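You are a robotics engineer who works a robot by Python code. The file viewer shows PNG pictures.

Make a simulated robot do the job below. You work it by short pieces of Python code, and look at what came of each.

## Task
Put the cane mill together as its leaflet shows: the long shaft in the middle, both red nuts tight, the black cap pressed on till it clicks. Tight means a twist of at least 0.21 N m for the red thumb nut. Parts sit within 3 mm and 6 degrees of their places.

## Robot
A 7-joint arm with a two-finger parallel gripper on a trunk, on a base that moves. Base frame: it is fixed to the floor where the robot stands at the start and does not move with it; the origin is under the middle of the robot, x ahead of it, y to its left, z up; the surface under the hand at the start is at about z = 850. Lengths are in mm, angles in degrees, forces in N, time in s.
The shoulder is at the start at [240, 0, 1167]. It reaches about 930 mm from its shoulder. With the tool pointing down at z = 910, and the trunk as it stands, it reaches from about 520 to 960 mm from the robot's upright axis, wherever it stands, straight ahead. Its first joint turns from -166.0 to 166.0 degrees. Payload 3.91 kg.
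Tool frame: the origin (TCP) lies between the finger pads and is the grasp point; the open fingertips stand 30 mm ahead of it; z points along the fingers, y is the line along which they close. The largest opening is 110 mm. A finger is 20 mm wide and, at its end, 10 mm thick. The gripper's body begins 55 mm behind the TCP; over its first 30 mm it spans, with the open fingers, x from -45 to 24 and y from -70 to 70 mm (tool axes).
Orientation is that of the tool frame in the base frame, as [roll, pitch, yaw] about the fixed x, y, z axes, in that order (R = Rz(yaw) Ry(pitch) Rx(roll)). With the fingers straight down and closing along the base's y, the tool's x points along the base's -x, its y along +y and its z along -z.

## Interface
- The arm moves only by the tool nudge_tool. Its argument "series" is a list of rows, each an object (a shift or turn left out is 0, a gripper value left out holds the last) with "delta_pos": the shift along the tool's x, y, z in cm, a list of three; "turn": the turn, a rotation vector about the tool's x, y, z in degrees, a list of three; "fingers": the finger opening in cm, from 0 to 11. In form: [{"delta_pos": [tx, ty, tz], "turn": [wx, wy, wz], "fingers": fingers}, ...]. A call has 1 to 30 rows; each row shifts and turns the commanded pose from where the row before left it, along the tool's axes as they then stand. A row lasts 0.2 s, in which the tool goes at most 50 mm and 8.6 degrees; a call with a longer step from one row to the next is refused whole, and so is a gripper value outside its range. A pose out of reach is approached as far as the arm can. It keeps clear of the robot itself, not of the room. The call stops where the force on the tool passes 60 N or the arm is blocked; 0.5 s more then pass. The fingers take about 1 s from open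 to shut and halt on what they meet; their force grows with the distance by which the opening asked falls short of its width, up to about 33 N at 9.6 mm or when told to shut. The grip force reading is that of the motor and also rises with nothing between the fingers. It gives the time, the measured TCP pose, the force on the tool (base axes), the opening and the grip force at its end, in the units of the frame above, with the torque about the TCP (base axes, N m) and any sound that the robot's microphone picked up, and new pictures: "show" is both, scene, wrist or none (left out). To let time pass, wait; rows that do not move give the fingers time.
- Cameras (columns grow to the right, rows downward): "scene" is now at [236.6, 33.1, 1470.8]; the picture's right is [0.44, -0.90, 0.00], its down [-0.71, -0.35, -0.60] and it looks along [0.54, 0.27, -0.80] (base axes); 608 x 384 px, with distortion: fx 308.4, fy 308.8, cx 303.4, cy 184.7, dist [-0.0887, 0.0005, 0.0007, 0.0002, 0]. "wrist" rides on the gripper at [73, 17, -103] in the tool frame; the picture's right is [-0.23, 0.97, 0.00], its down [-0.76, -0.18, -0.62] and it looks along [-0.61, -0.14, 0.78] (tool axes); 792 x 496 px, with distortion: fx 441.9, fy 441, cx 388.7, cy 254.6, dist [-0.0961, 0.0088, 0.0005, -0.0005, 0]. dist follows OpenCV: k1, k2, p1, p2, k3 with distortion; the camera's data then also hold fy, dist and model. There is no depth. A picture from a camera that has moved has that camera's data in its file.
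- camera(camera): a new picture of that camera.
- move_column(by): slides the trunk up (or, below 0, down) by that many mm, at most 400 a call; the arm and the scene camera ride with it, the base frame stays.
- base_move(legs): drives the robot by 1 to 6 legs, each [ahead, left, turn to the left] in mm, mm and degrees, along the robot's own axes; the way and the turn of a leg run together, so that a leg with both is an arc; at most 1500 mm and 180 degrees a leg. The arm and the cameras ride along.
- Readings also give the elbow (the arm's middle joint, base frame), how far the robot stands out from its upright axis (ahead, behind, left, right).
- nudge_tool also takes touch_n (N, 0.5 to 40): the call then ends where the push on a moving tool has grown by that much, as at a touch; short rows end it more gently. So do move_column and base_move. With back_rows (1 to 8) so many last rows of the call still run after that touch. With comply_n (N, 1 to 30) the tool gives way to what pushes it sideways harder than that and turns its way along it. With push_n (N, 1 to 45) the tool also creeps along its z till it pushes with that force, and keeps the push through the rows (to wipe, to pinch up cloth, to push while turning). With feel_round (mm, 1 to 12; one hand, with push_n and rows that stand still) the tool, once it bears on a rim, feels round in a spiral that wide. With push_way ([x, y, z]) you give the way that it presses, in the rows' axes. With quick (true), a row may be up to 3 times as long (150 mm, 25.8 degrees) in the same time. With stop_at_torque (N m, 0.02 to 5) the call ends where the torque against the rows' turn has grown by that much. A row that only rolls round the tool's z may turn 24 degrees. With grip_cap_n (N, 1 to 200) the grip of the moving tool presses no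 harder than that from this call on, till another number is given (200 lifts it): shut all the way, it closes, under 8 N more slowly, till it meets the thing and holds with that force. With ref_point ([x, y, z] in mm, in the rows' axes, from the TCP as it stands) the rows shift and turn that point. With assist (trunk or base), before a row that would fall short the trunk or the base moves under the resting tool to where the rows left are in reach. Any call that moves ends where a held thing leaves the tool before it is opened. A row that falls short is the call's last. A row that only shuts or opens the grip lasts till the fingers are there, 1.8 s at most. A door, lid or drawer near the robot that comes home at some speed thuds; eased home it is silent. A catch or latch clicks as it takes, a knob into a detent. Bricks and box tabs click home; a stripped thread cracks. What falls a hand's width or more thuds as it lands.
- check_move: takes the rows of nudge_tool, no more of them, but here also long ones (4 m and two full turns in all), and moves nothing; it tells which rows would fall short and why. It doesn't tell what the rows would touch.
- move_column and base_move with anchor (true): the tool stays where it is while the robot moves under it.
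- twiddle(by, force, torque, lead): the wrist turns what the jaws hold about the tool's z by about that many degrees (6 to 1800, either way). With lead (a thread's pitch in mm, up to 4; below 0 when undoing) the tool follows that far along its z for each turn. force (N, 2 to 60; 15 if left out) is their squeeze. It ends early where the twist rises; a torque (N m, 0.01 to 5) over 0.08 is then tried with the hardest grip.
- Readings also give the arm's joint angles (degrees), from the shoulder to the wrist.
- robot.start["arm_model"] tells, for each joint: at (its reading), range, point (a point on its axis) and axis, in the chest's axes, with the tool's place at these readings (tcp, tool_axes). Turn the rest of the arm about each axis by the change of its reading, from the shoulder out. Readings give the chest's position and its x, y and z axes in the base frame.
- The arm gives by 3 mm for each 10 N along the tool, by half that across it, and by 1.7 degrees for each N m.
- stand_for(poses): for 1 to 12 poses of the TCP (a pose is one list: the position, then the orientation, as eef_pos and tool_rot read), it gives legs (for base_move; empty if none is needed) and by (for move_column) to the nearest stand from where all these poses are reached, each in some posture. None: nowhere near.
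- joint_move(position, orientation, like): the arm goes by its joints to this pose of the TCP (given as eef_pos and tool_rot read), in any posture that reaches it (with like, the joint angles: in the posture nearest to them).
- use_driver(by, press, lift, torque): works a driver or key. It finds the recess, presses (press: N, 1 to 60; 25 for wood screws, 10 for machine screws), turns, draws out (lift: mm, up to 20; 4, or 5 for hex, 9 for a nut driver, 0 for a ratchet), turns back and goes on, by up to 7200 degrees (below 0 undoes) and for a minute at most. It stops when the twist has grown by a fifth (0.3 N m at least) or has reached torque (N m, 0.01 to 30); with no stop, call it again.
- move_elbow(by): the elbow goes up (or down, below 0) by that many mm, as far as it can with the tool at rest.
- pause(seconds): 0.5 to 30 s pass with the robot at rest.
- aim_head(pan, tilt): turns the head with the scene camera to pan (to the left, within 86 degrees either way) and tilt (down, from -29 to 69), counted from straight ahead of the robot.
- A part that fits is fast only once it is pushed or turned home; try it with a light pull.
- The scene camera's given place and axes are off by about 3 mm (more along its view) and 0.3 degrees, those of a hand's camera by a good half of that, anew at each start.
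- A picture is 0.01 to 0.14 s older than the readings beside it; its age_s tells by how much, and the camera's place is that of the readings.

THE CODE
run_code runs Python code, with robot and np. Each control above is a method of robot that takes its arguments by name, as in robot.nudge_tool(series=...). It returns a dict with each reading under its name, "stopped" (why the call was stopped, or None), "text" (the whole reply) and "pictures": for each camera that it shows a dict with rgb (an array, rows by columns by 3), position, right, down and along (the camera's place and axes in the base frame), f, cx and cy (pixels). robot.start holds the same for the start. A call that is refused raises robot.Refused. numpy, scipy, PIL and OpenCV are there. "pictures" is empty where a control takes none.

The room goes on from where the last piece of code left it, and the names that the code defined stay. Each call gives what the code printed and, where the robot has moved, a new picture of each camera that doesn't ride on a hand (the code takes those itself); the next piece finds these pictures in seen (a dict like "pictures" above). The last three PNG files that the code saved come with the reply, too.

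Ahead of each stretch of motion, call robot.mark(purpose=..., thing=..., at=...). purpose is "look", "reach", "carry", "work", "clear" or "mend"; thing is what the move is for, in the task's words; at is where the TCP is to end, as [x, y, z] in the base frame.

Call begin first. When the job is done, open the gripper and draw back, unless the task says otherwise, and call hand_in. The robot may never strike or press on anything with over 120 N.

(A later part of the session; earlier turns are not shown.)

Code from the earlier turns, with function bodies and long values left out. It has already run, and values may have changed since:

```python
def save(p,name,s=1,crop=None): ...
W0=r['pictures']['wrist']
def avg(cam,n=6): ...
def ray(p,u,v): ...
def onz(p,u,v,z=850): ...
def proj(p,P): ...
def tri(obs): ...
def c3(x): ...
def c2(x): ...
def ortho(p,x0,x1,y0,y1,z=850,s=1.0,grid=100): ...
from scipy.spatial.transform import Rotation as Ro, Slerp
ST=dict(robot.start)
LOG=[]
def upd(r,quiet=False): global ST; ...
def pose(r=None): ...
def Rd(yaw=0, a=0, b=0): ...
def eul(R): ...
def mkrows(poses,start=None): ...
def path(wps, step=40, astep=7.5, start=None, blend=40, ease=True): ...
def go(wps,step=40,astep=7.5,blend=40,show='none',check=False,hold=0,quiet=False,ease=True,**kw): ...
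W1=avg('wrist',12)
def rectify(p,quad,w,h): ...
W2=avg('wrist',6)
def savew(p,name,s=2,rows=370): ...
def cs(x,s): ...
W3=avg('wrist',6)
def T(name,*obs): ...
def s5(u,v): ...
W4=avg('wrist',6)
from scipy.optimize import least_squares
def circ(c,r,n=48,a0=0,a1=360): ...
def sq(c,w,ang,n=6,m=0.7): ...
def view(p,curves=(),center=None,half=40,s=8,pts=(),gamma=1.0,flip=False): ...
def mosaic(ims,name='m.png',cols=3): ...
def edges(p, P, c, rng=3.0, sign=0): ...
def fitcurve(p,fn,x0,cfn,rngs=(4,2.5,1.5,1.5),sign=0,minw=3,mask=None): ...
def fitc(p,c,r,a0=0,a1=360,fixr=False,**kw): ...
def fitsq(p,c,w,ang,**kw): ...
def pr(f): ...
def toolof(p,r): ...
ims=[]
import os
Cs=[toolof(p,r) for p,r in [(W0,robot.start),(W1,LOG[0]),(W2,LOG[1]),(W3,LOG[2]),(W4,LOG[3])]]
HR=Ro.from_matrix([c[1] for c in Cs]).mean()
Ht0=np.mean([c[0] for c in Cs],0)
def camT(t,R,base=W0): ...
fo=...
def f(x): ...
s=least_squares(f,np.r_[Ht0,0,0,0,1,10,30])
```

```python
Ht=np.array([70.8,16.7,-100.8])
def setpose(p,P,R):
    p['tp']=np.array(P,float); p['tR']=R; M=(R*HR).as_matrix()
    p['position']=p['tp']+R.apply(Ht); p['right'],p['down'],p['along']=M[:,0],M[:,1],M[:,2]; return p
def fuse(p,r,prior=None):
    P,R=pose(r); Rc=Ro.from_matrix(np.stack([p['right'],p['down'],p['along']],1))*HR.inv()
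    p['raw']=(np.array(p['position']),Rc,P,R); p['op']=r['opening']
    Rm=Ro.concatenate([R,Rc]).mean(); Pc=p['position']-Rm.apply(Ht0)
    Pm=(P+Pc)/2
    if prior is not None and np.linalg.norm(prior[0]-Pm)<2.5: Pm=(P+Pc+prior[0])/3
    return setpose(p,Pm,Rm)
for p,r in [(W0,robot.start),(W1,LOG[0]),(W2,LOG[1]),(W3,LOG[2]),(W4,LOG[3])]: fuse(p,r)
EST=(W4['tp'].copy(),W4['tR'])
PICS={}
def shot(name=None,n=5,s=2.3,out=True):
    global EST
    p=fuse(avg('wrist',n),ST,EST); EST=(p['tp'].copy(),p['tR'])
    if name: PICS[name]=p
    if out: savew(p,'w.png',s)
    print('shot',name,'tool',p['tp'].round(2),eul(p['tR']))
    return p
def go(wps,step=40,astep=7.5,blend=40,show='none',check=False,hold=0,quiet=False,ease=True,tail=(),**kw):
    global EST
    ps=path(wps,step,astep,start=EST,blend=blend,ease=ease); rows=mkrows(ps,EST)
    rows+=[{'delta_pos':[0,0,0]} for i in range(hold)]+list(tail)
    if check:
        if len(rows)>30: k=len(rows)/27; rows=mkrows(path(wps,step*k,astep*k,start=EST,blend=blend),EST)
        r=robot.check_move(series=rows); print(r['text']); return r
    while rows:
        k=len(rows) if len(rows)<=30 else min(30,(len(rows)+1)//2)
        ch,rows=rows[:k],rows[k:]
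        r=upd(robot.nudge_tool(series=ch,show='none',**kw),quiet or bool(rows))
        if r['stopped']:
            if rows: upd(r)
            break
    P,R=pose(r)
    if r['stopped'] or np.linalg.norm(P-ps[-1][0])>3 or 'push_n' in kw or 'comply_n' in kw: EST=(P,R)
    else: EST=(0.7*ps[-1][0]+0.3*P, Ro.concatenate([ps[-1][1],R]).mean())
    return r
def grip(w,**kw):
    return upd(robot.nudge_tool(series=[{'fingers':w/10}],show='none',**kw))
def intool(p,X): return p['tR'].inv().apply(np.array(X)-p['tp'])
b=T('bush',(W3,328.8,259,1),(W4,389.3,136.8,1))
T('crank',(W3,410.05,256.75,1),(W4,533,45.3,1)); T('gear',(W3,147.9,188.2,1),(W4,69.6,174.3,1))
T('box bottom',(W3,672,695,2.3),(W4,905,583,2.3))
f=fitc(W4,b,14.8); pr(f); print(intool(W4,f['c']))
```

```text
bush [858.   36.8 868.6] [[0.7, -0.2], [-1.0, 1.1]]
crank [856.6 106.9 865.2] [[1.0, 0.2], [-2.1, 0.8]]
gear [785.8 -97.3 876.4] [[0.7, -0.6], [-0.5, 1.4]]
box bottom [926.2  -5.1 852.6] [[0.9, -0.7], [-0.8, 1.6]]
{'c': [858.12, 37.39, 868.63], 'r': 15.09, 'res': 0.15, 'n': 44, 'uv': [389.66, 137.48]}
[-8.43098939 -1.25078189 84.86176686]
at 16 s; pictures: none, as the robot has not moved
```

```python
r=go([([858,37.3,915],Rd(-20),46),([858,37.3,892.5],None,46)],step=25,blend=10)
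W5=shot('b1pre',out=False)
f=fitc(W5,[858,37.3,868.6],15); pr(f); print(intool(W5,f['c']))
mosaic([view(W5,[circ(f['c'],f['r'])],half=(130,90),s=5)])
```

```text
t 17.2 pos [859.3, 36.8, 892.7] rot [179.8, 0.0, 160.1] F [0.4, 0.3, -0.5] T [-0.03, 0.01, -0.01] op 46.1 gf 0.1 
   J [32.8, 84.8, -93.8, 71.8, 86.5, -84.7, 59.4] elb [561.1, -166.3, 1132.1] base [3.2, 0.7, -0.0] chestz 1167.1 | stopped: None | joints allow a turn about the tool's z of: [110.0, -230.0]
shot b1pre tool [858.88  36.96 892.74] [179.82, -0.01, 160.02]
{'c': [859.08, 36.75, 868.6], 'r': 15.0, 'res': 0.2, 'n': 47, 'uv': [387.51, 190.45]}
[-0.26682328 -0.20793697 24.14303667]
at 17 s; pictures: scene, m.png
```

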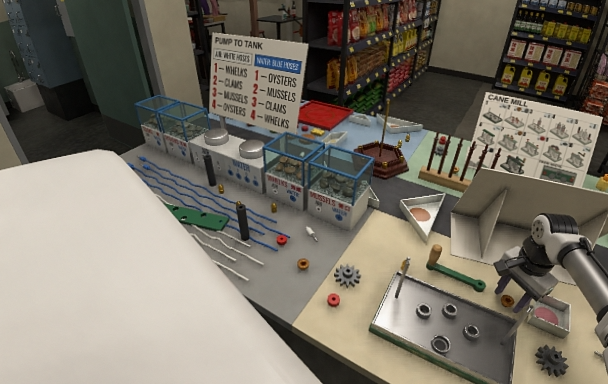

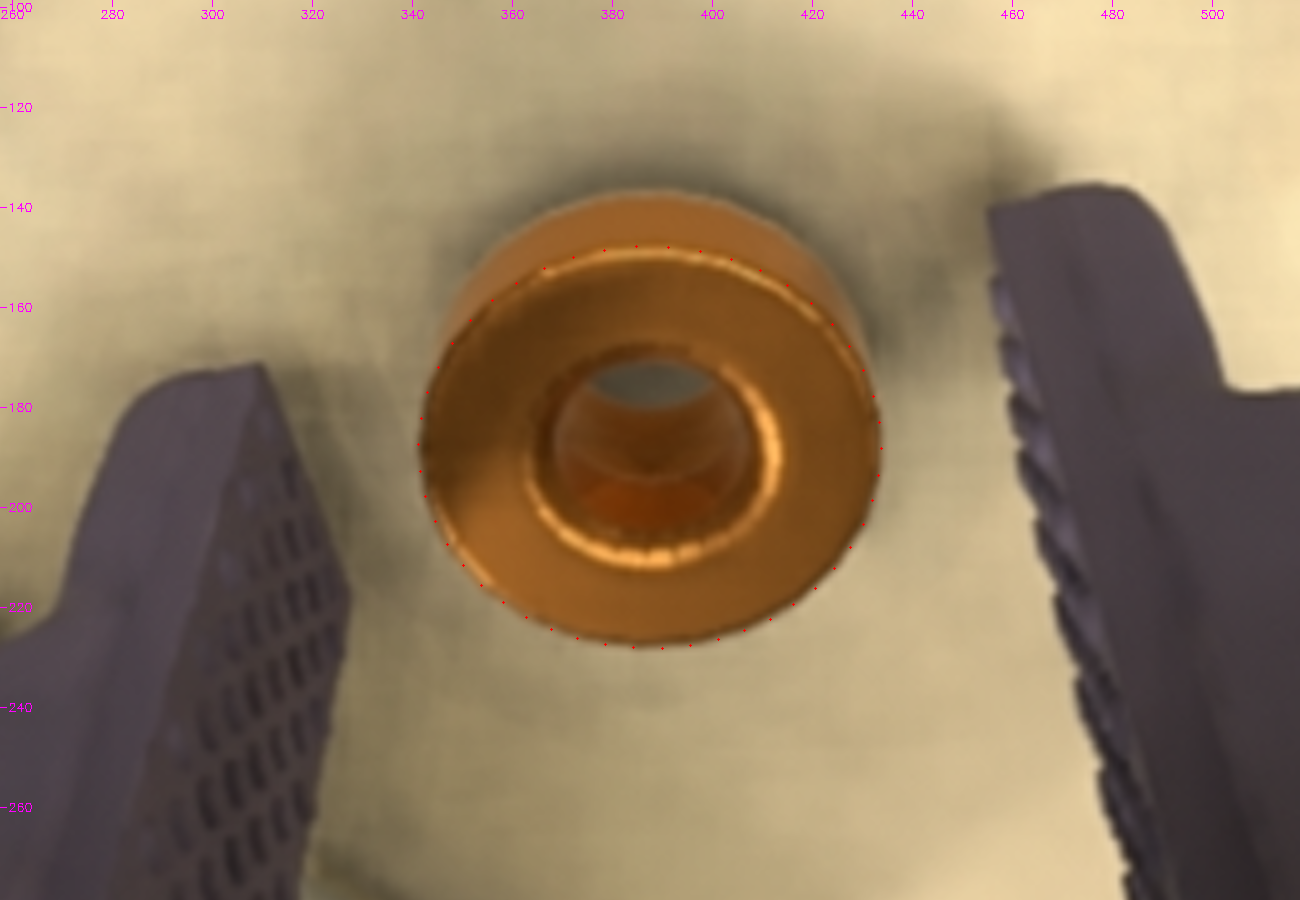

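```python
grip(0)
robot.mark(purpose='carry',thing='bush',at=[716,123,921])
r=go([([858,38,950],None),([800,95,972],Rd(-5)),([733,123,962],Rd(0))],step=35,blend=30)
W6=shot('b1over')
```

```text
t 18.2 pos [859.0, 37.3, 892.7] rot [179.7, 0.0, 160.1] F [-0.3, 0.2, 0.1] T [-0.03, 0.0, 0.03] op 26.9 gf 32.4 
   J [32.8, 84.8, -93.7, 71.9, 86.4, -84.7, 59.5] elb [561.1, -166.3, 1132.1] base [3.2, 0.7, -0.0] chestz 1167.1 | stopped: None | mean force: [-0.34, 0.15, 0.15] joints allow a turn about the tool's z of: [110.0, -230.0]
t 20.3 pos [733.1, 122.3, 962.8] rot [-179.9, -0.2, -180.0] F [0.3, 0.4, 0.5] T [0.0, 0.03, 0.02] op 26.9 gf 33.1 
   J [36.9, 89.5, -89.9, 101.7, 89.7, -90.4, 64.8] elb [548.5, -187.8, 1169.3] base [3.2, 0.7, -0.0] chestz 1168.9 | stopped: None | joints allow a turn about the tool's z of: [100.0, -230.0]
shot b1over tool [733.12 122.34 963.09] [-179.9, -0.26, 179.96]
at 20 s; pictures: scene, w.png
```

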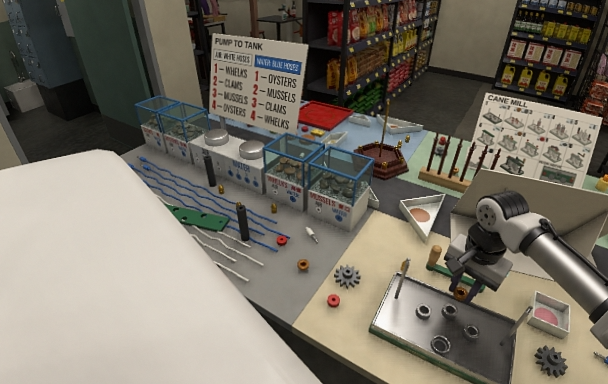

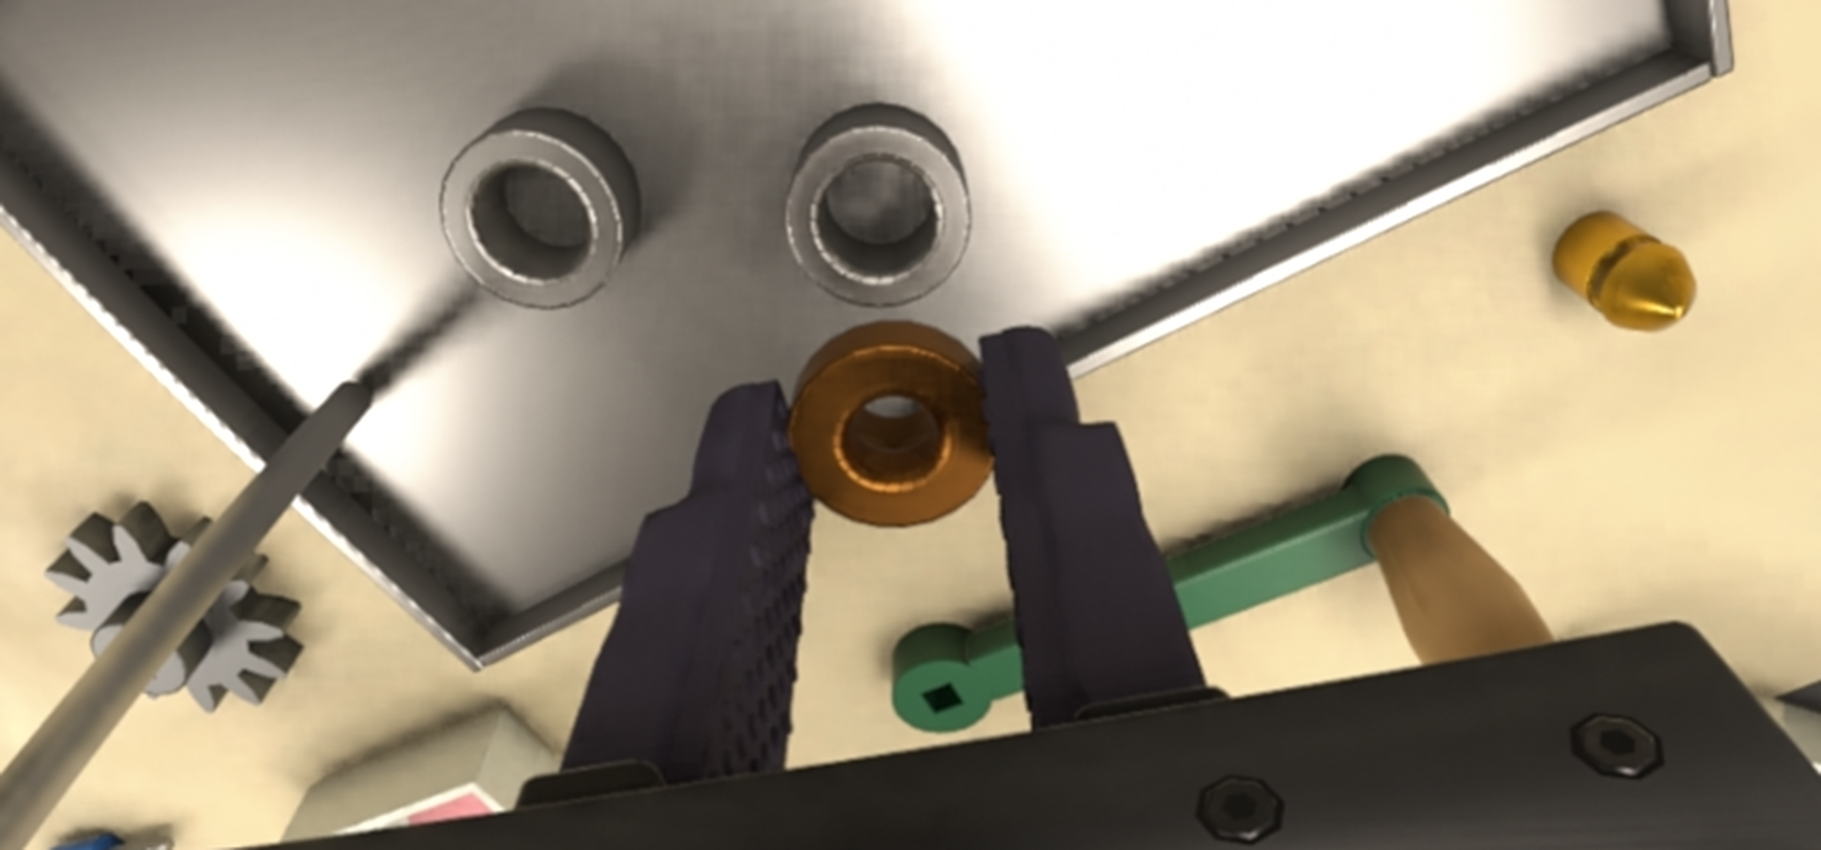

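```python
PICS.update(W0=W0,W3=W3,W4=W4)
OBS={}
def ob(name,pic,uv,sig=0.3): OBS.setdefault(name,{})[pic]=(np.array(uv,float),sig)
def BA(names=None,pics=None,he=False,apply=True,verbose=True,same_z=(),sp=0.7,sr=0.1,extra=None):
    global Ht,HR
    names=[n for n in (names or OBS) if len([k for k in OBS[n] if pics is None or k in pics])>=2]
    pics=sorted({k for n in names for k in OBS[n] if pics is None or k in pics})
    for k in pics:
        PICS[k].setdefault('tp0',PICS[k]['tp'].copy()); PICS[k].setdefault('tR0',PICS[k]['tR'])
    X0=[tri([(PICS[k],*OBS[n][k][0]) for k in OBS[n] if k in pics])[0] for n in names]
    nP=len(pics); Ht_,HR_=np.array([70.8,16.7,-100.8]) if he else Ht,HR
    def unpack(x):
        t=Ht_+x[:3]; Rr=HR_*Ro.from_rotvec(x[3:6],degrees=True); cams={}
        for i,k in enumerate(pics):
            d=x[6+6*i:12+6*i]; P=PICS[k]['tp0']+d[:3]; R=Ro.from_rotvec(d[3:],degrees=True)*PICS[k]['tR0']
            cams[k]=(camT(P+R.apply(t),R*Rr),P,R)
        return cams,x[6+6*nP:].reshape(-1,3),t,Rr
    def f(x):
        cams,X,_,_=unpack(x); r=[]
        for k in pics:
            js=[j for j,n in enumerate(names) if k in OBS[n]]
            uv=np.atleast_2d(proj(cams[k][0],X[js])); r+=list(((uv-np.array([OBS[names[j]][k][0] for j in js]))/np.array([OBS[names[j]][k][1] for j in js])[:,None]).ravel())
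        r+=list(x[:3]/(np.array([1,0.5,1.5]) if he else 1e-3))+list(x[3:6]/(0.17 if he else 1e-4))
        r+=list((x[6:6+6*nP].reshape(-1,6)/np.array([sp]*3+[sr]*3)).ravel())
        D=dict(zip(names,X))
        for grp in same_z:
            zs=[D[n][2] for n in grp if n in D]; r+=[(z-np.mean(zs))/0.1 for z in zs]
        if extra: r+=extra(D)
        return np.array(r)
    s=least_squares(f,np.r_[np.zeros(6+6*nP),np.ravel(X0)],loss='soft_l1',f_scale=2)
    cams,X,t,Rr=unpack(s.x); cov=np.linalg.pinv(s.jac.T@s.jac); sd=np.sqrt(np.diag(cov))
    if verbose:
        if he: print('hand-eye',t.round(2),s.x[3:6].round(2),'sd',sd[:6].round(2))
        for i,k in enumerate(pics): print(k,s.x[6+6*i:12+6*i].round(2))
        for j,n in enumerate(names): print(n,X[j].round(2),'sd',sd[6+6*nP+3*j:9+6*nP+3*j].round(1),{k:(proj(cams[k][0],X[j])-OBS[n][k][0]).round(1).tolist() for k in OBS[n] if k in pics and np.abs(proj(cams[k][0],X[j])-OBS[n][k][0]).max()>0.7})
    if apply and not he:
        for k in pics: setpose(PICS[k],cams[k][1],cams[k][2])
    return dict(zip(names,X))
ims=[]
for k,lst in dict(W3=[('sL',1211,95),('sM',1033,252),('sR',821,198)],b1over=[('sM',878,215),('sR',532,219)]).items():
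    p=PICS[k]
    for n,u,v in lst:
        c=onz(p,cs(u,2.3),cs(v,2.3),889); f=fitc(p,c,16.3,rngs=(2.5,1.5,1.5),sign=-1 if 0 else 0); pr(f); ob(n,k,f['uv']); ims.append(view(p,[circ(f['c'],f['r'])],half=50,s=5))
for n,uv in dict(sL=(530,566),sM=(495,629)).items():
    c=onz(W0,c2(uv[0]),c2(uv[1]),889); f=fitc(W0,c,16.3,rngs=(2,1.5,1.5)); pr(f); ob(n,'W0',f['uv'],0.5)
ims.append(view(W0,[circ(f['c'],f['r'])],half=50,s=5))
mosaic(ims)
ob('bush1','W3',(328.8,259),0.5); ob('bush1','W4',(389.66,137.48)); ob('bush1','b1pre',(387.5,190.45))
ob('crank','W3',(410.05,256.75)); ob('crank','W4',(533,45.3)); ob('crank','b1over',(cs(942,2.3),cs(696.5,2.3)),0.5)
ob('gearR','W3',(147.9,188.2)); ob('gearR','W4',(69.6,174.3))
for n,l in dict(cBR=[('W3',640,490),('W4',535,211),('b1over',478,670)],cBL=[('W3',1531,292),('b1over',1732,70)],fin=[('W3',1468,424),('b1over',1682,317)],foot=[('W3',1180,667),('W4',1783,49)],box=[('W3',381,623),('W4',404,662)],box2=[('W3',662,742),('W4',905,660)]).items():
    for k,u,v in l: ob(n,k,(cs(u,2.3),cs(v,2.3)),1.0)
X=BA(same_z=[('sL','sM','sR')],he=True)
X=BA(same_z=[('sL','sM','sR')])
```

```text
{'c': [673.8, 163.44, 889.0], 'r': 15.51, 'res': 0.16, 'n': 41, 'uv': [526.51, 42.53]}
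{'c': [717.51, 122.42, 889.0], 'r': 15.55, 'res': 0.13, 'n': 42, 'uv': [449.71, 110.71]}
{'c': [703.66, 63.56, 889.0], 'r': 15.56, 'res': 0.14, 'n': 42, 'uv': [356.86, 86.11]}
{'c': [718.69, 122.91, 889.0], 'r': 16.01, 'res': 0.18, 'n': 45, 'uv': [381.68, 96.1]}
{'c': [704.5, 63.68, 889.0], 'r': 16.1, 'res': 0.14, 'n': 46, 'uv': [230.39, 97.11]}
{'c': [673.75, 164.59, 889.0], 'r': 16.41, 'res': 0.1, 'n': 37, 'uv': [264.62, 284.05]}
{'c': [717.09, 123.22, 889.0], 'r': 16.43, 'res': 0.15, 'n': 32, 'uv': [247.12, 316.18]}
hand-eye [  70.49   16.7  -100.79] [-0.18  0.05  0.06] sd [0.9  0.49 1.5  0.13 0.12 0.15]
W0 [-0.01 -0.14  0.07 -0.02 -0.   -0.  ]
W3 [ 0.26  0.27 -0.01  0.07  0.03 -0.01]
W4 [ 0.35 -0.35  0.08 -0.06 -0.    0.03]
b1over [-0.46  0.18 -0.06  0.02 -0.04 -0.02]
b1pre [-0.15  0.03 -0.09  0.    0.    0.  ]
sL [675.06 164.23 890.02] sd [1.1 0.9 2. ] {}
sM [718.81 123.3  890.02] sd [1.  0.8 2. ] {}
sR [704.71  64.49 890.03] sd [1.  0.8 2. ] {}
bush1 [858.98  37.01 870.05] sd [1.3 0.9 2.4] {}
crank [858.07 107.1  865.36] sd [1.3 0.8 2.2] {}
gearR [786.85 -96.27 877.54] sd [1.  1.1 2.1] {}
cBR [803.49   1.26 885.53] sd [1.1 1.1 2.2] {'W3': [-2.8, 1.4], 'W4': [0.9, -1.0]}
cBL [722.45 271.8  887.59] sd [ 4.4  8.9 12.2] {}
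fin [748.06 245.27 922.72] sd [ 7.4  9.1 12.5] {'W3': [1.1, -0.6]}
foot [909.64 211.64 849.66] sd [2.4 2.2 3.6] {}
box [860.3  -99.19 887.84] sd [1.5 1.9 2.6] {}
box2 [925.08  -3.76 883.75] sd [3.2 1.9 4. ] {}
W0 [ 0.19 -0.06  0.2  -0.02 -0.04  0.02]
W3 [0.31 0.5  0.19 0.1  0.01 0.01]
W4 [ 0.43 -0.61 -0.11 -0.08 -0.    0.03]
b1over [-0.56  0.28 -0.13  0.02 -0.04 -0.01]
b1pre [-0.4  -0.13 -0.15 -0.    0.    0.  ]
sL [674.09 164.24 889.39] sd [0.5 0.5 1.1] {}
sM [717.94 123.25 889.39] sd [0.6 0.4 1.1] {}
sR [703.85  64.29 889.41] sd [0.5 0.5 1.1] {}
bush1 [858.33  36.83 869.13] sd [1.  0.6 1.7] {}
crank [857.43 107.11 864.26] sd [0.9 0.4 1.3] {}
gearR [786.07 -96.61 877.09] sd [0.6 1.1 1.2] {}
cBR [802.77   0.98 884.78] sd [0.8 0.9 1.4] {'W3': [-2.9, 1.3], 'W4': [1.0, -1.1]}
cBL [721.23 271.47 887.66] sd [ 4.2  8.8 12. ] {}
fin [746.45 244.46 923.43] sd [ 7.2  9.1 12.5] {'W3': [1.1, -0.7]}
foot [908.96 211.9  848.54] sd [2.2 1.9 3.2] {}
box [859.65 -99.48 887.18] sd [1.3 1.9 2. ] {}
box2 [924.51  -3.94 882.81] sd [3.1 1.8 3.6] {}
at 20 s; pictures: m.png
```

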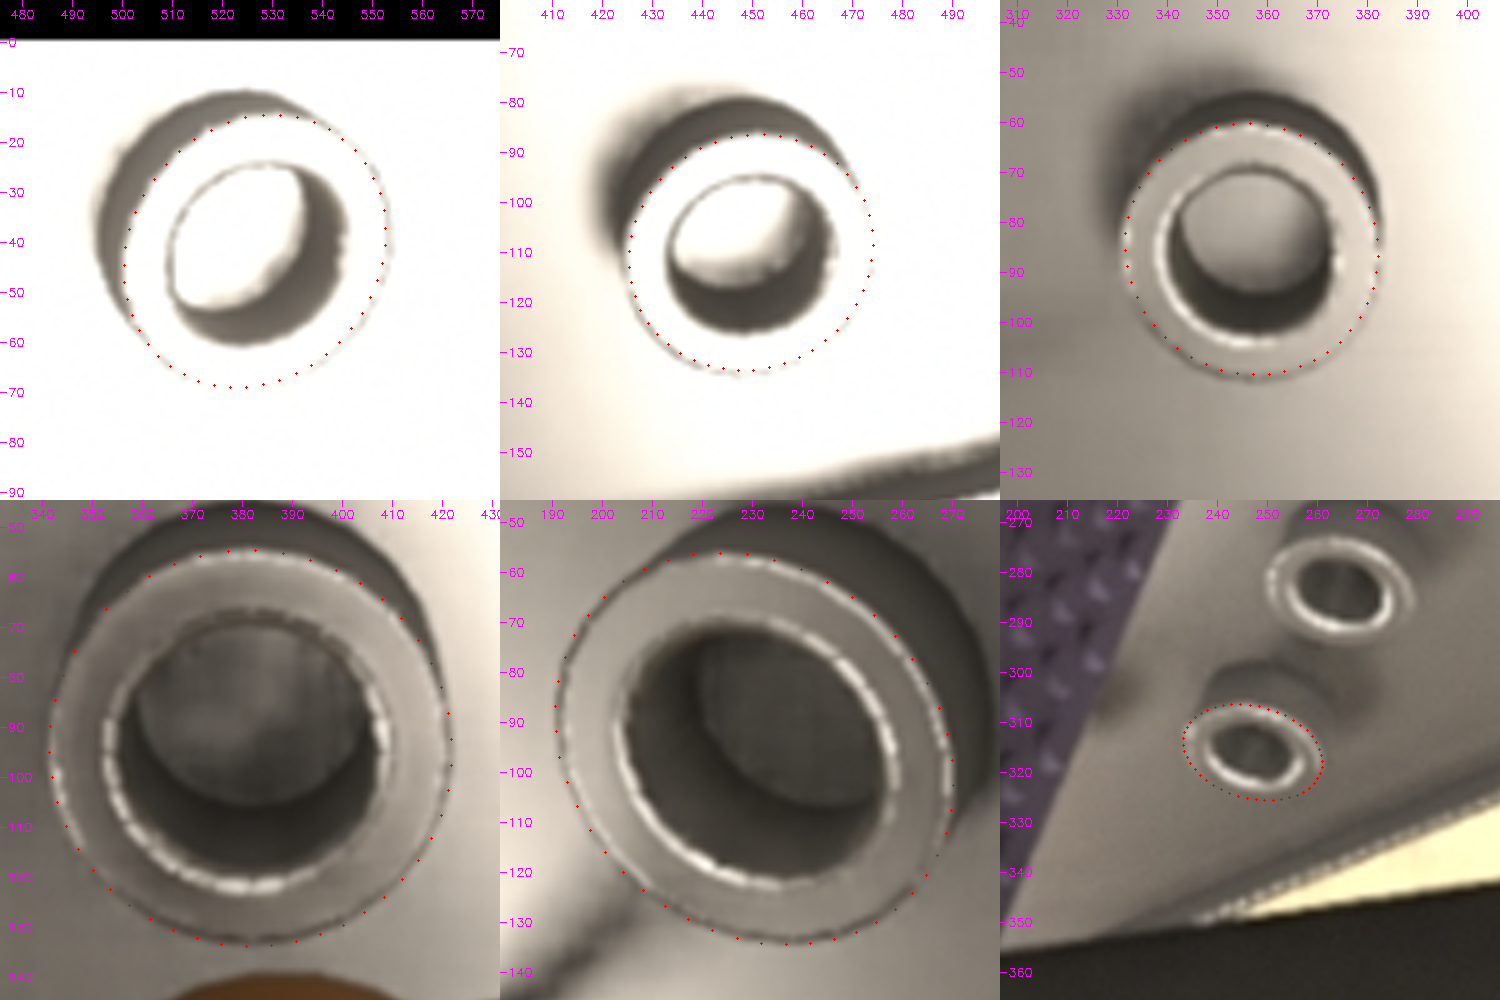

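```python
def toolcam(p): return camT(np.diag([-1.,1,-1])@Ht,Ro.from_matrix(np.diag([-1.,1,-1]))*HR,p)   # camera in a frame: x=-toolx, y=tooly, z=-toolz
def heldfit(p,c,r,**kw):
    q=toolcam(p); f=fitc(q,[-c[0],c[1],-c[2]],r,**kw); f['t']=f['c']*[-1,1,-1]; return f,q
p=PICS['b1over']; EST=(p['tp'].copy(),p['tR'])
f,q=heldfit(p,[-0.3,0,24.1],15,mask=lambda P,uv:np.abs(P[:,1])<12.5); pr(f)
SK={k:X[k] for k in ('sL','sM','sR')}
R=Rd(0); off=R.apply(f['t']); tgt=SK['sM']-off; print(tgt)
r=go([([tgt[0],tgt[1],945],R),([tgt[0],tgt[1],936],R)],step=20,blend=5)
r=go([([tgt[0],tgt[1],917],R)],step=3,touch_n=10,ease=False)
```

```text
{'c': [0.89, -0.16, -24.1], 'r': 14.9, 'res': 0.24, 'n': 30, 'uv': [388.1, 192.11], 't': [-0.89, -0.16, 24.1]}
[717.04378847 123.41187216 913.49152521]
t 21.4 pos [717.3, 123.4, 934.9] rot [-180.0, 0.5, 179.9] F [0.5, -0.4, -1.0] T [0.02, 0.02, -0.02] op 26.9 gf 32.4 
   J [38.2, 87.9, -92.8, 105.4, 86.8, -87.7, 67.3] elb [541.8, -194.8, 1155.8] base [3.2, 0.7, -0.0] chestz 1168.9 | stopped: None | joints allow a turn about the tool's z of: [100.0, -230.0]
t 23.5 pos [718.4, 123.2, 922.7] rot [179.7, 0.2, -179.6] F [-0.1, 0.5, -0.2] T [0.04, 0.01, -0.02] op 26.9 gf 33.2 
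   J [38.3, 86.5, -93.5, 104.9, 85.7, -87.2, 66.4] elb [544.7, -197.0, 1145.4] base [3.2, 0.7, -0.0] chestz 1168.8 | stopped: stopped in row 7: the force on the tool changed by as much as was asked; the commanded pose now lies on the row's line, as far along as the tool got | joints allow a turn about the tool's z of: [100.0, -230.0] stopped in row 7: the force on the tool changed by as much as was asked; the commanded pose now lies on the row's line, as far along as the tool got
at 23 s; pictures: scene
```

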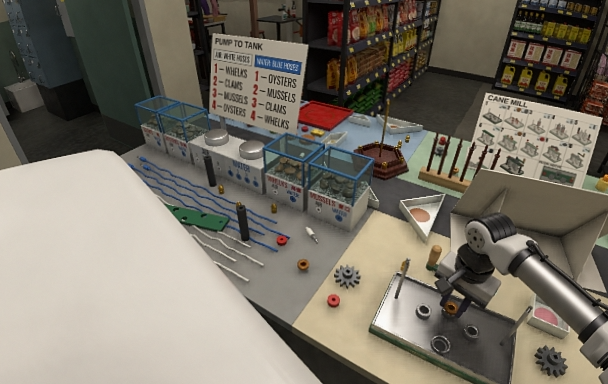

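```python
robot.mark(purpose='work',thing='bush',at=[717,123,921])
def press(n,rows=4,**kw):
    global EST
    r=upd(robot.nudge_tool(series=[{'delta_pos':[0,0,0]}]*rows,push_n=n,show='none',**kw)); EST=pose(r); return r
r=press(18,5)
p=shot('b1in',out=False)
f,q=heldfit(p,[-0.3,0,24.1],15,mask=lambda P,uv:np.abs(P[:,1])<12.5); pr(f)
mosaic([view(p,[circ(SK['sM'],16),circ(SK['sR'],16)],center=(340,180),half=(190,110),s=4,gamma=0.8)])
```

```text
t 24.6 pos [717.4, 122.2, 921.4] rot [179.9, 0.2, -179.5] F [-1.0, -1.2, 16.8] T [-0.03, 0.04, 0.0] op 26.9 gf 32.8 
   J [38.0, 86.3, -93.6, 104.7, 85.4, -87.3, 66.4] elb [544.9, -193.8, 1142.8] base [3.2, 0.7, -0.0] chestz 1169.4 | stopped: None | mean force: [-1.0, -0.98, 13.37] joints allow a turn about the tool's z of: [110.0, -230.0]
shot b1in tool [717.19 122.3  921.44] [179.93, 0.17, -179.51]
{'c': [1.04, -0.04, -24.1], 'r': 14.95, 'res': 0.15, 'n': 30, 'uv': [388.55, 192.42], 't': [-1.04, -0.04, 24.1]}
at 25 s; pictures: scene, m.png
```

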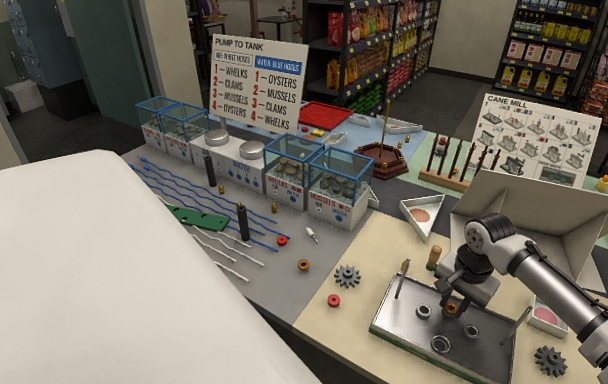

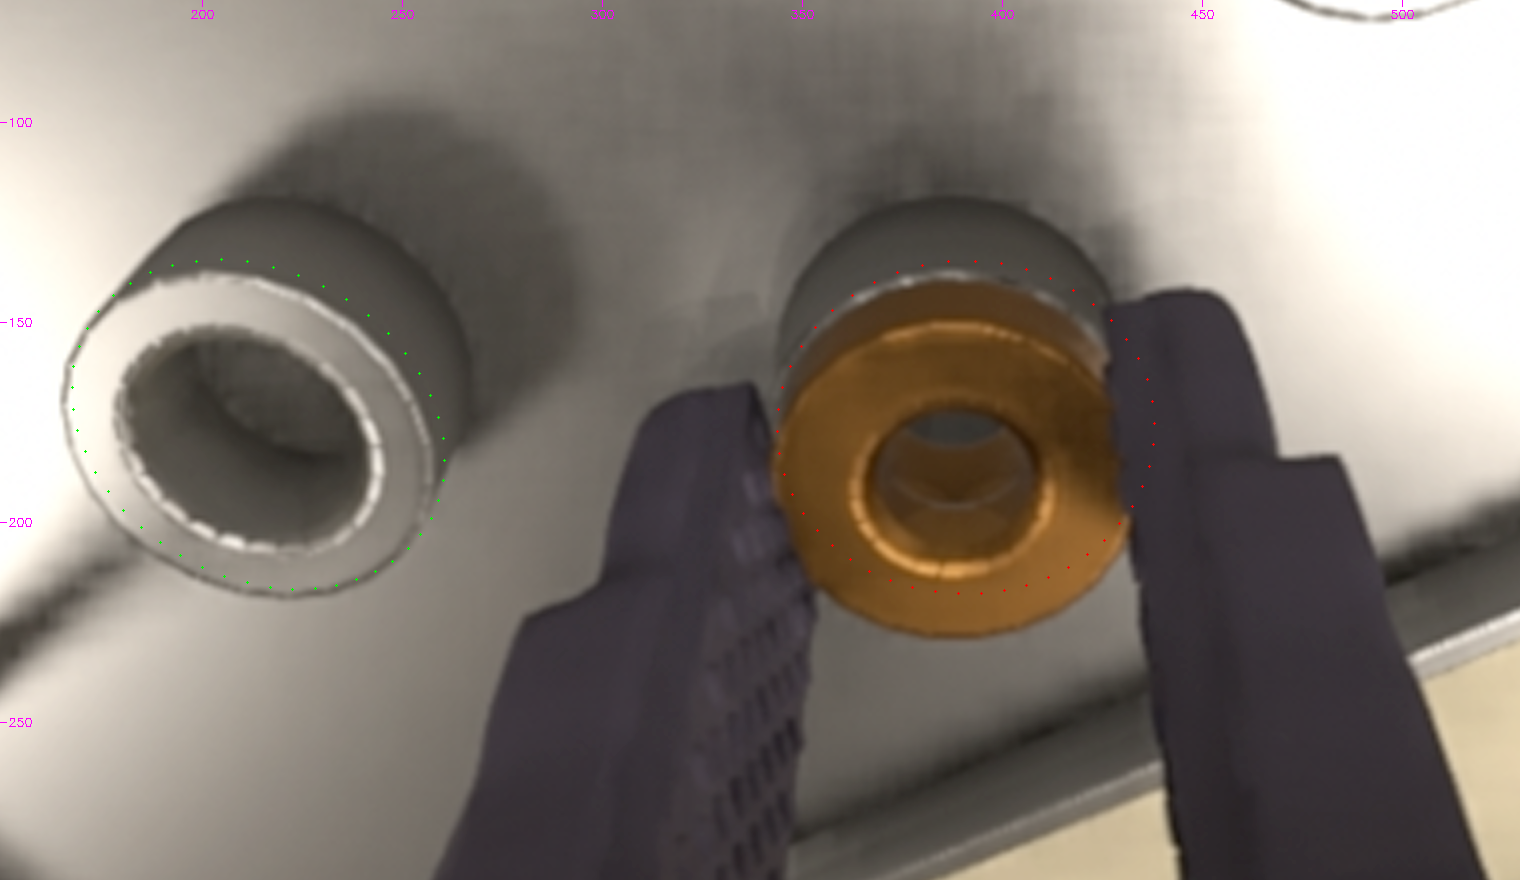

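```python
def release(w,unload=0):
    # take the push off, then open
    global EST
    rows=([{'delta_pos':[0,0,-unload/10]}] if unload else [])+[{'fingers':w/10}]
    r=upd(robot.nudge_tool(series=rows,show='none')); P,R=pose(r); EST=((EST[0]+P)/2 if np.linalg.norm(EST[0]-P)<2.5 else P,Ro.concatenate([EST[1],R]).mean()); return r
robot.mark(purpose='clear',thing='bush',at=[717,123,960])
release(46,4.5)
robot.mark(purpose='reach',thing='bush',at=[585,463,893])
wp=[([717,123,1060],None),([610,380,1060],Rd(-20),50),([585,463,960],Rd(-30))]
go(wp,check=True)
r=go(wp,step=45,blend=60)
p=shot('b2over')
```

```text
t 26.2 pos [718.3, 122.3, 915.8] rot [179.9, 0.2, -179.5] F [0.1, 0.2, 0.4] T [-0.01, -0.02, 0.02] op 45.9 gf 0.1 
   J [38.2, 85.8, -94.0, 104.8, 84.7, -87.1, 66.5] elb [544.4, -194.6, 1138.6] base [3.2, 0.7, -0.0] chestz 1169.7 | stopped: None | joints allow a turn about the tool's z of: [110.0, -230.0]
every row is in reach
t 29.4 pos [583.4, 464.4, 959.4] rot [-179.7, -0.2, 149.6] F [0.2, -0.1, 0.3] T [0.02, 0.0, -0.01] op 50.2 gf 0.1 
   J [-11.1, 92.5, -93.6, 84.9, 93.1, -86.9, 126.1] elb [585.7, 102.7, 1184.9] base [3.2, 0.7, -0.0] chestz 1169.7 | stopped: None | joints allow a turn about the tool's z of: [40.0, -290.0]
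shot b2over tool [583.88 464.65 959.36] [-179.65, -0.15, 149.63]
at 29 s; pictures: scene, w.png
```

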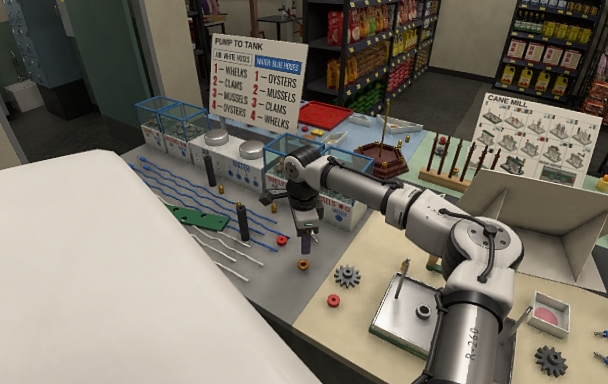

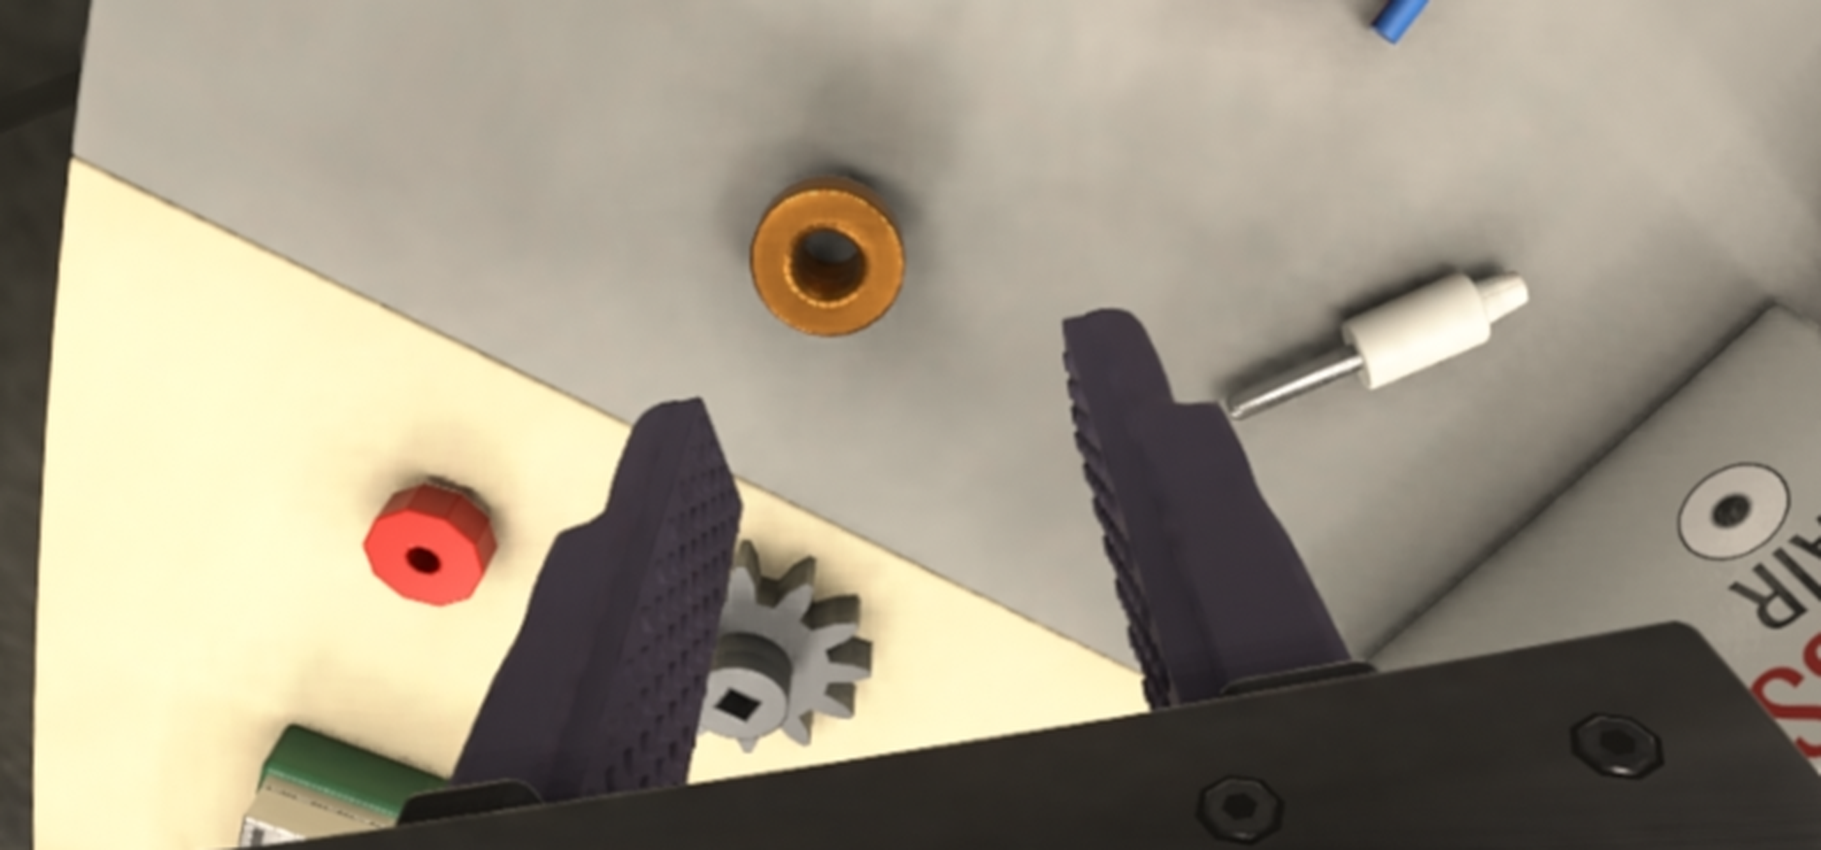

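```python
def findc(p,u,v,z,r,s=2.3,**kw):
    f=fitc(p,onz(p,cs(u,s),cs(v,s),z),r,**kw); pr(f); return f
f=findc(p,828,263,869.2,15); c=f['c']
ob('nut1','b2over',(cs(423,2.3),cs(560,2.3)),0.5); ob('nut1','W0',(c2(771),c2(295)),0.5)
ob('gearL','b2over',(cs(738,2.3),cs(704,2.3)),0.5); ob('gearL','W0',(c2(862),c2(435)),0.5)
ob('bush2','b2over',f['uv']); ob('bush2','W0',(c2(1044),c2(273)),0.5)
for n in ('nut1','gearL','bush2'): print(n,tri([(PICS[k],*OBS[n][k][0]) for k in OBS[n]]))
r=go([([c[0],c[1],915],Rd(-30),46),([c[0],c[1],892.5],None,46)],step=25,blend=10)
p=shot('b2pre',out=False); f=fitc(p,c,15); pr(f); t=intool(p,f['c']); print(t)
assert np.abs(t[:2]).max()<2.5
grip(0)
robot.mark(purpose='carry',thing='bush',at=[674,164,921])
R=Rd(-30); ov=SK['sL']+R.apply([-15,0,0]); 
wp=[([c[0],c[1],1000],None),([610,380,1065],None),([ov[0]-10,ov[1]+20,1065],None),([ov[0],ov[1],1020],None),([ov[0],ov[1],965],None)]
r=go(wp,step=40,blend=50)
p=shot('b2sock')
```

```text
{'c': [574.78, 454.63, 869.2], 'r': 14.88, 'res': 0.13, 'n': 48, 'uv': [359.05, 115.67]}
nut1 (array([557.81797494, 329.46831684, 866.01189586]), [array([-0.2, -0.4]), array([-0. ,  0.3])])
gearL (array([637.85770041, 357.68534573, 876.19696589]), [array([-0.1, -0.1]), array([0. , 0.1])])
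bush2 (array([574.46077805, 454.54958089, 867.77977642]), [array([-0.4, -1.5]), array([-0.2,  0.7])])
t 30.8 pos [576.8, 452.4, 892.5] rot [179.8, 0.1, 150.1] F [0.4, -0.7, -0.6] T [0.03, -0.02, -0.02] op 45.7 gf 0.1 
   J [-9.7, 87.6, -98.1, 87.5, 87.7, -81.8, 127.3] elb [588.2, 95.3, 1149.5] base [3.2, 0.7, -0.0] chestz 1169.7 | stopped: None | joints allow a turn about the tool's z of: [40.0, -300.0]
shot b2pre tool [577.12 452.73 892.55] [179.8, 0.05, 150.14]
numpy/_core/fromnumeric.py:3860: RuntimeWarning: Mean of empty slice.
  return _methods._mean(a, axis=axis, dtype=dtype,
numpy/_core/_methods.py:144: RuntimeWarning: invalid value encountered in scalar divide
  ret = ret.dtype.type(ret / rcount)
{'c': [571.22, 456.76, 869.2], 'r': 15.18, 'res': nan, 'n': 0, 'uv': [384.21, 171.37]}
[ 7.14307187  0.4680551  23.34192569]
Traceback (most recent call last):
  File "code26", line 11, in <module>
    assert np.abs(t[:2]).max()<2.5
           ^^^^^^^^^^^^^^^^^^^^^^^
AssertionError
at 31 s; pictures: scene
```

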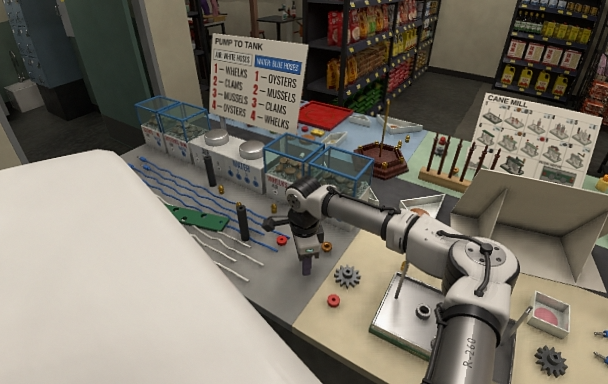

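```python
f=fitc(p,p['tp']+[0,0,-23.4],15,rngs=(5,3,1.5,1.5)); pr(f); t=intool(p,f['c']); print(t)
mosaic([view(p,[circ(f['c'],f['r']),circ(c,15)],center=(388,190),half=(130,90),s=5)])
```

```text
{'c': [577.12, 452.73, 869.15], 'r': 15.0, 'res': nan, 'n': 0, 'uv': [387.69, 190.79]}
[ 1.96973093e-02 -8.23167033e-02  2.33998469e+01]
at 31 s; pictures: m.png
```

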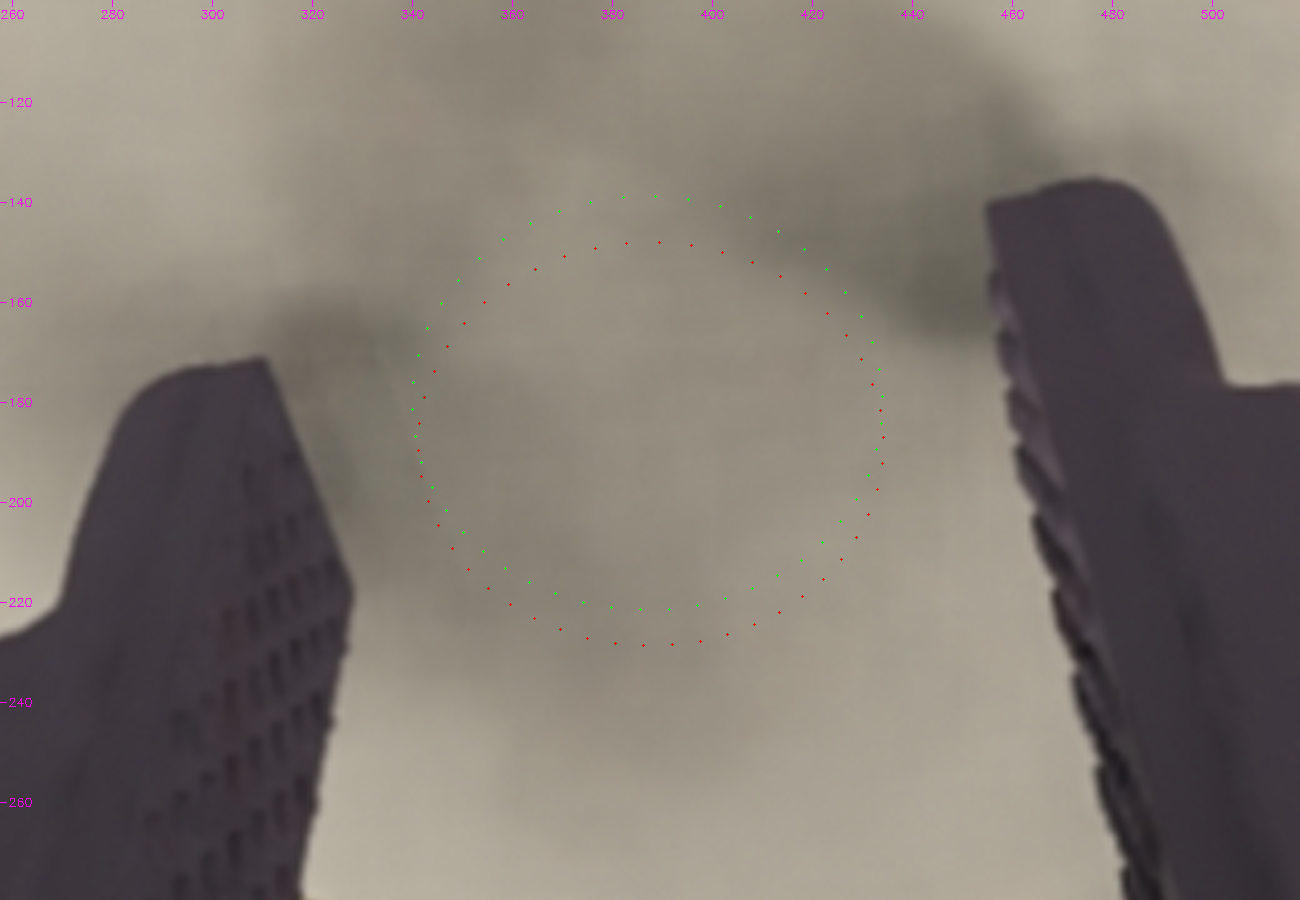

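```python
savew(p,'w.png',2.3)
S7=avg('scene',6); save(S7,'s.png',10,crop=(230,170,390,310))
print(LOG[-1]['text'])
```

```text
clock: 30.8
eef_pos: [576.8, 452.4, 892.5]
tool_rot: [179.8, 0.1, 150.1]
wrist_force: [0.4, -0.7, -0.6]
ft_torque: [0.03, -0.02, -0.02]
opening: 45.7
grip_force: 0.1
joint angles: [-9.7, 87.6, -98.1, 87.5, 87.7, -81.8, 127.3]
elbow: [588.2, 95.3, 1149.5]
joints allow a turn about the tool's z of: [40.0, -300.0]
trunk travel left (down, up): [-685.0, -3.0]
robot x, y, heading: [3.2, 0.7, -0.0]
stands out: [654.0, 340.0, 529.0, 340.0]
chest position: [140.5, 0.5, 1169.7]
chest axes: [[1.0, 0.0, 0.0], [0.0, 1.0, 0.0], [0.0, 0.0, 1.0]]
head pan, tilt: [48.1, 36.0]
at 31 s; pictures: w.png, s.png
```

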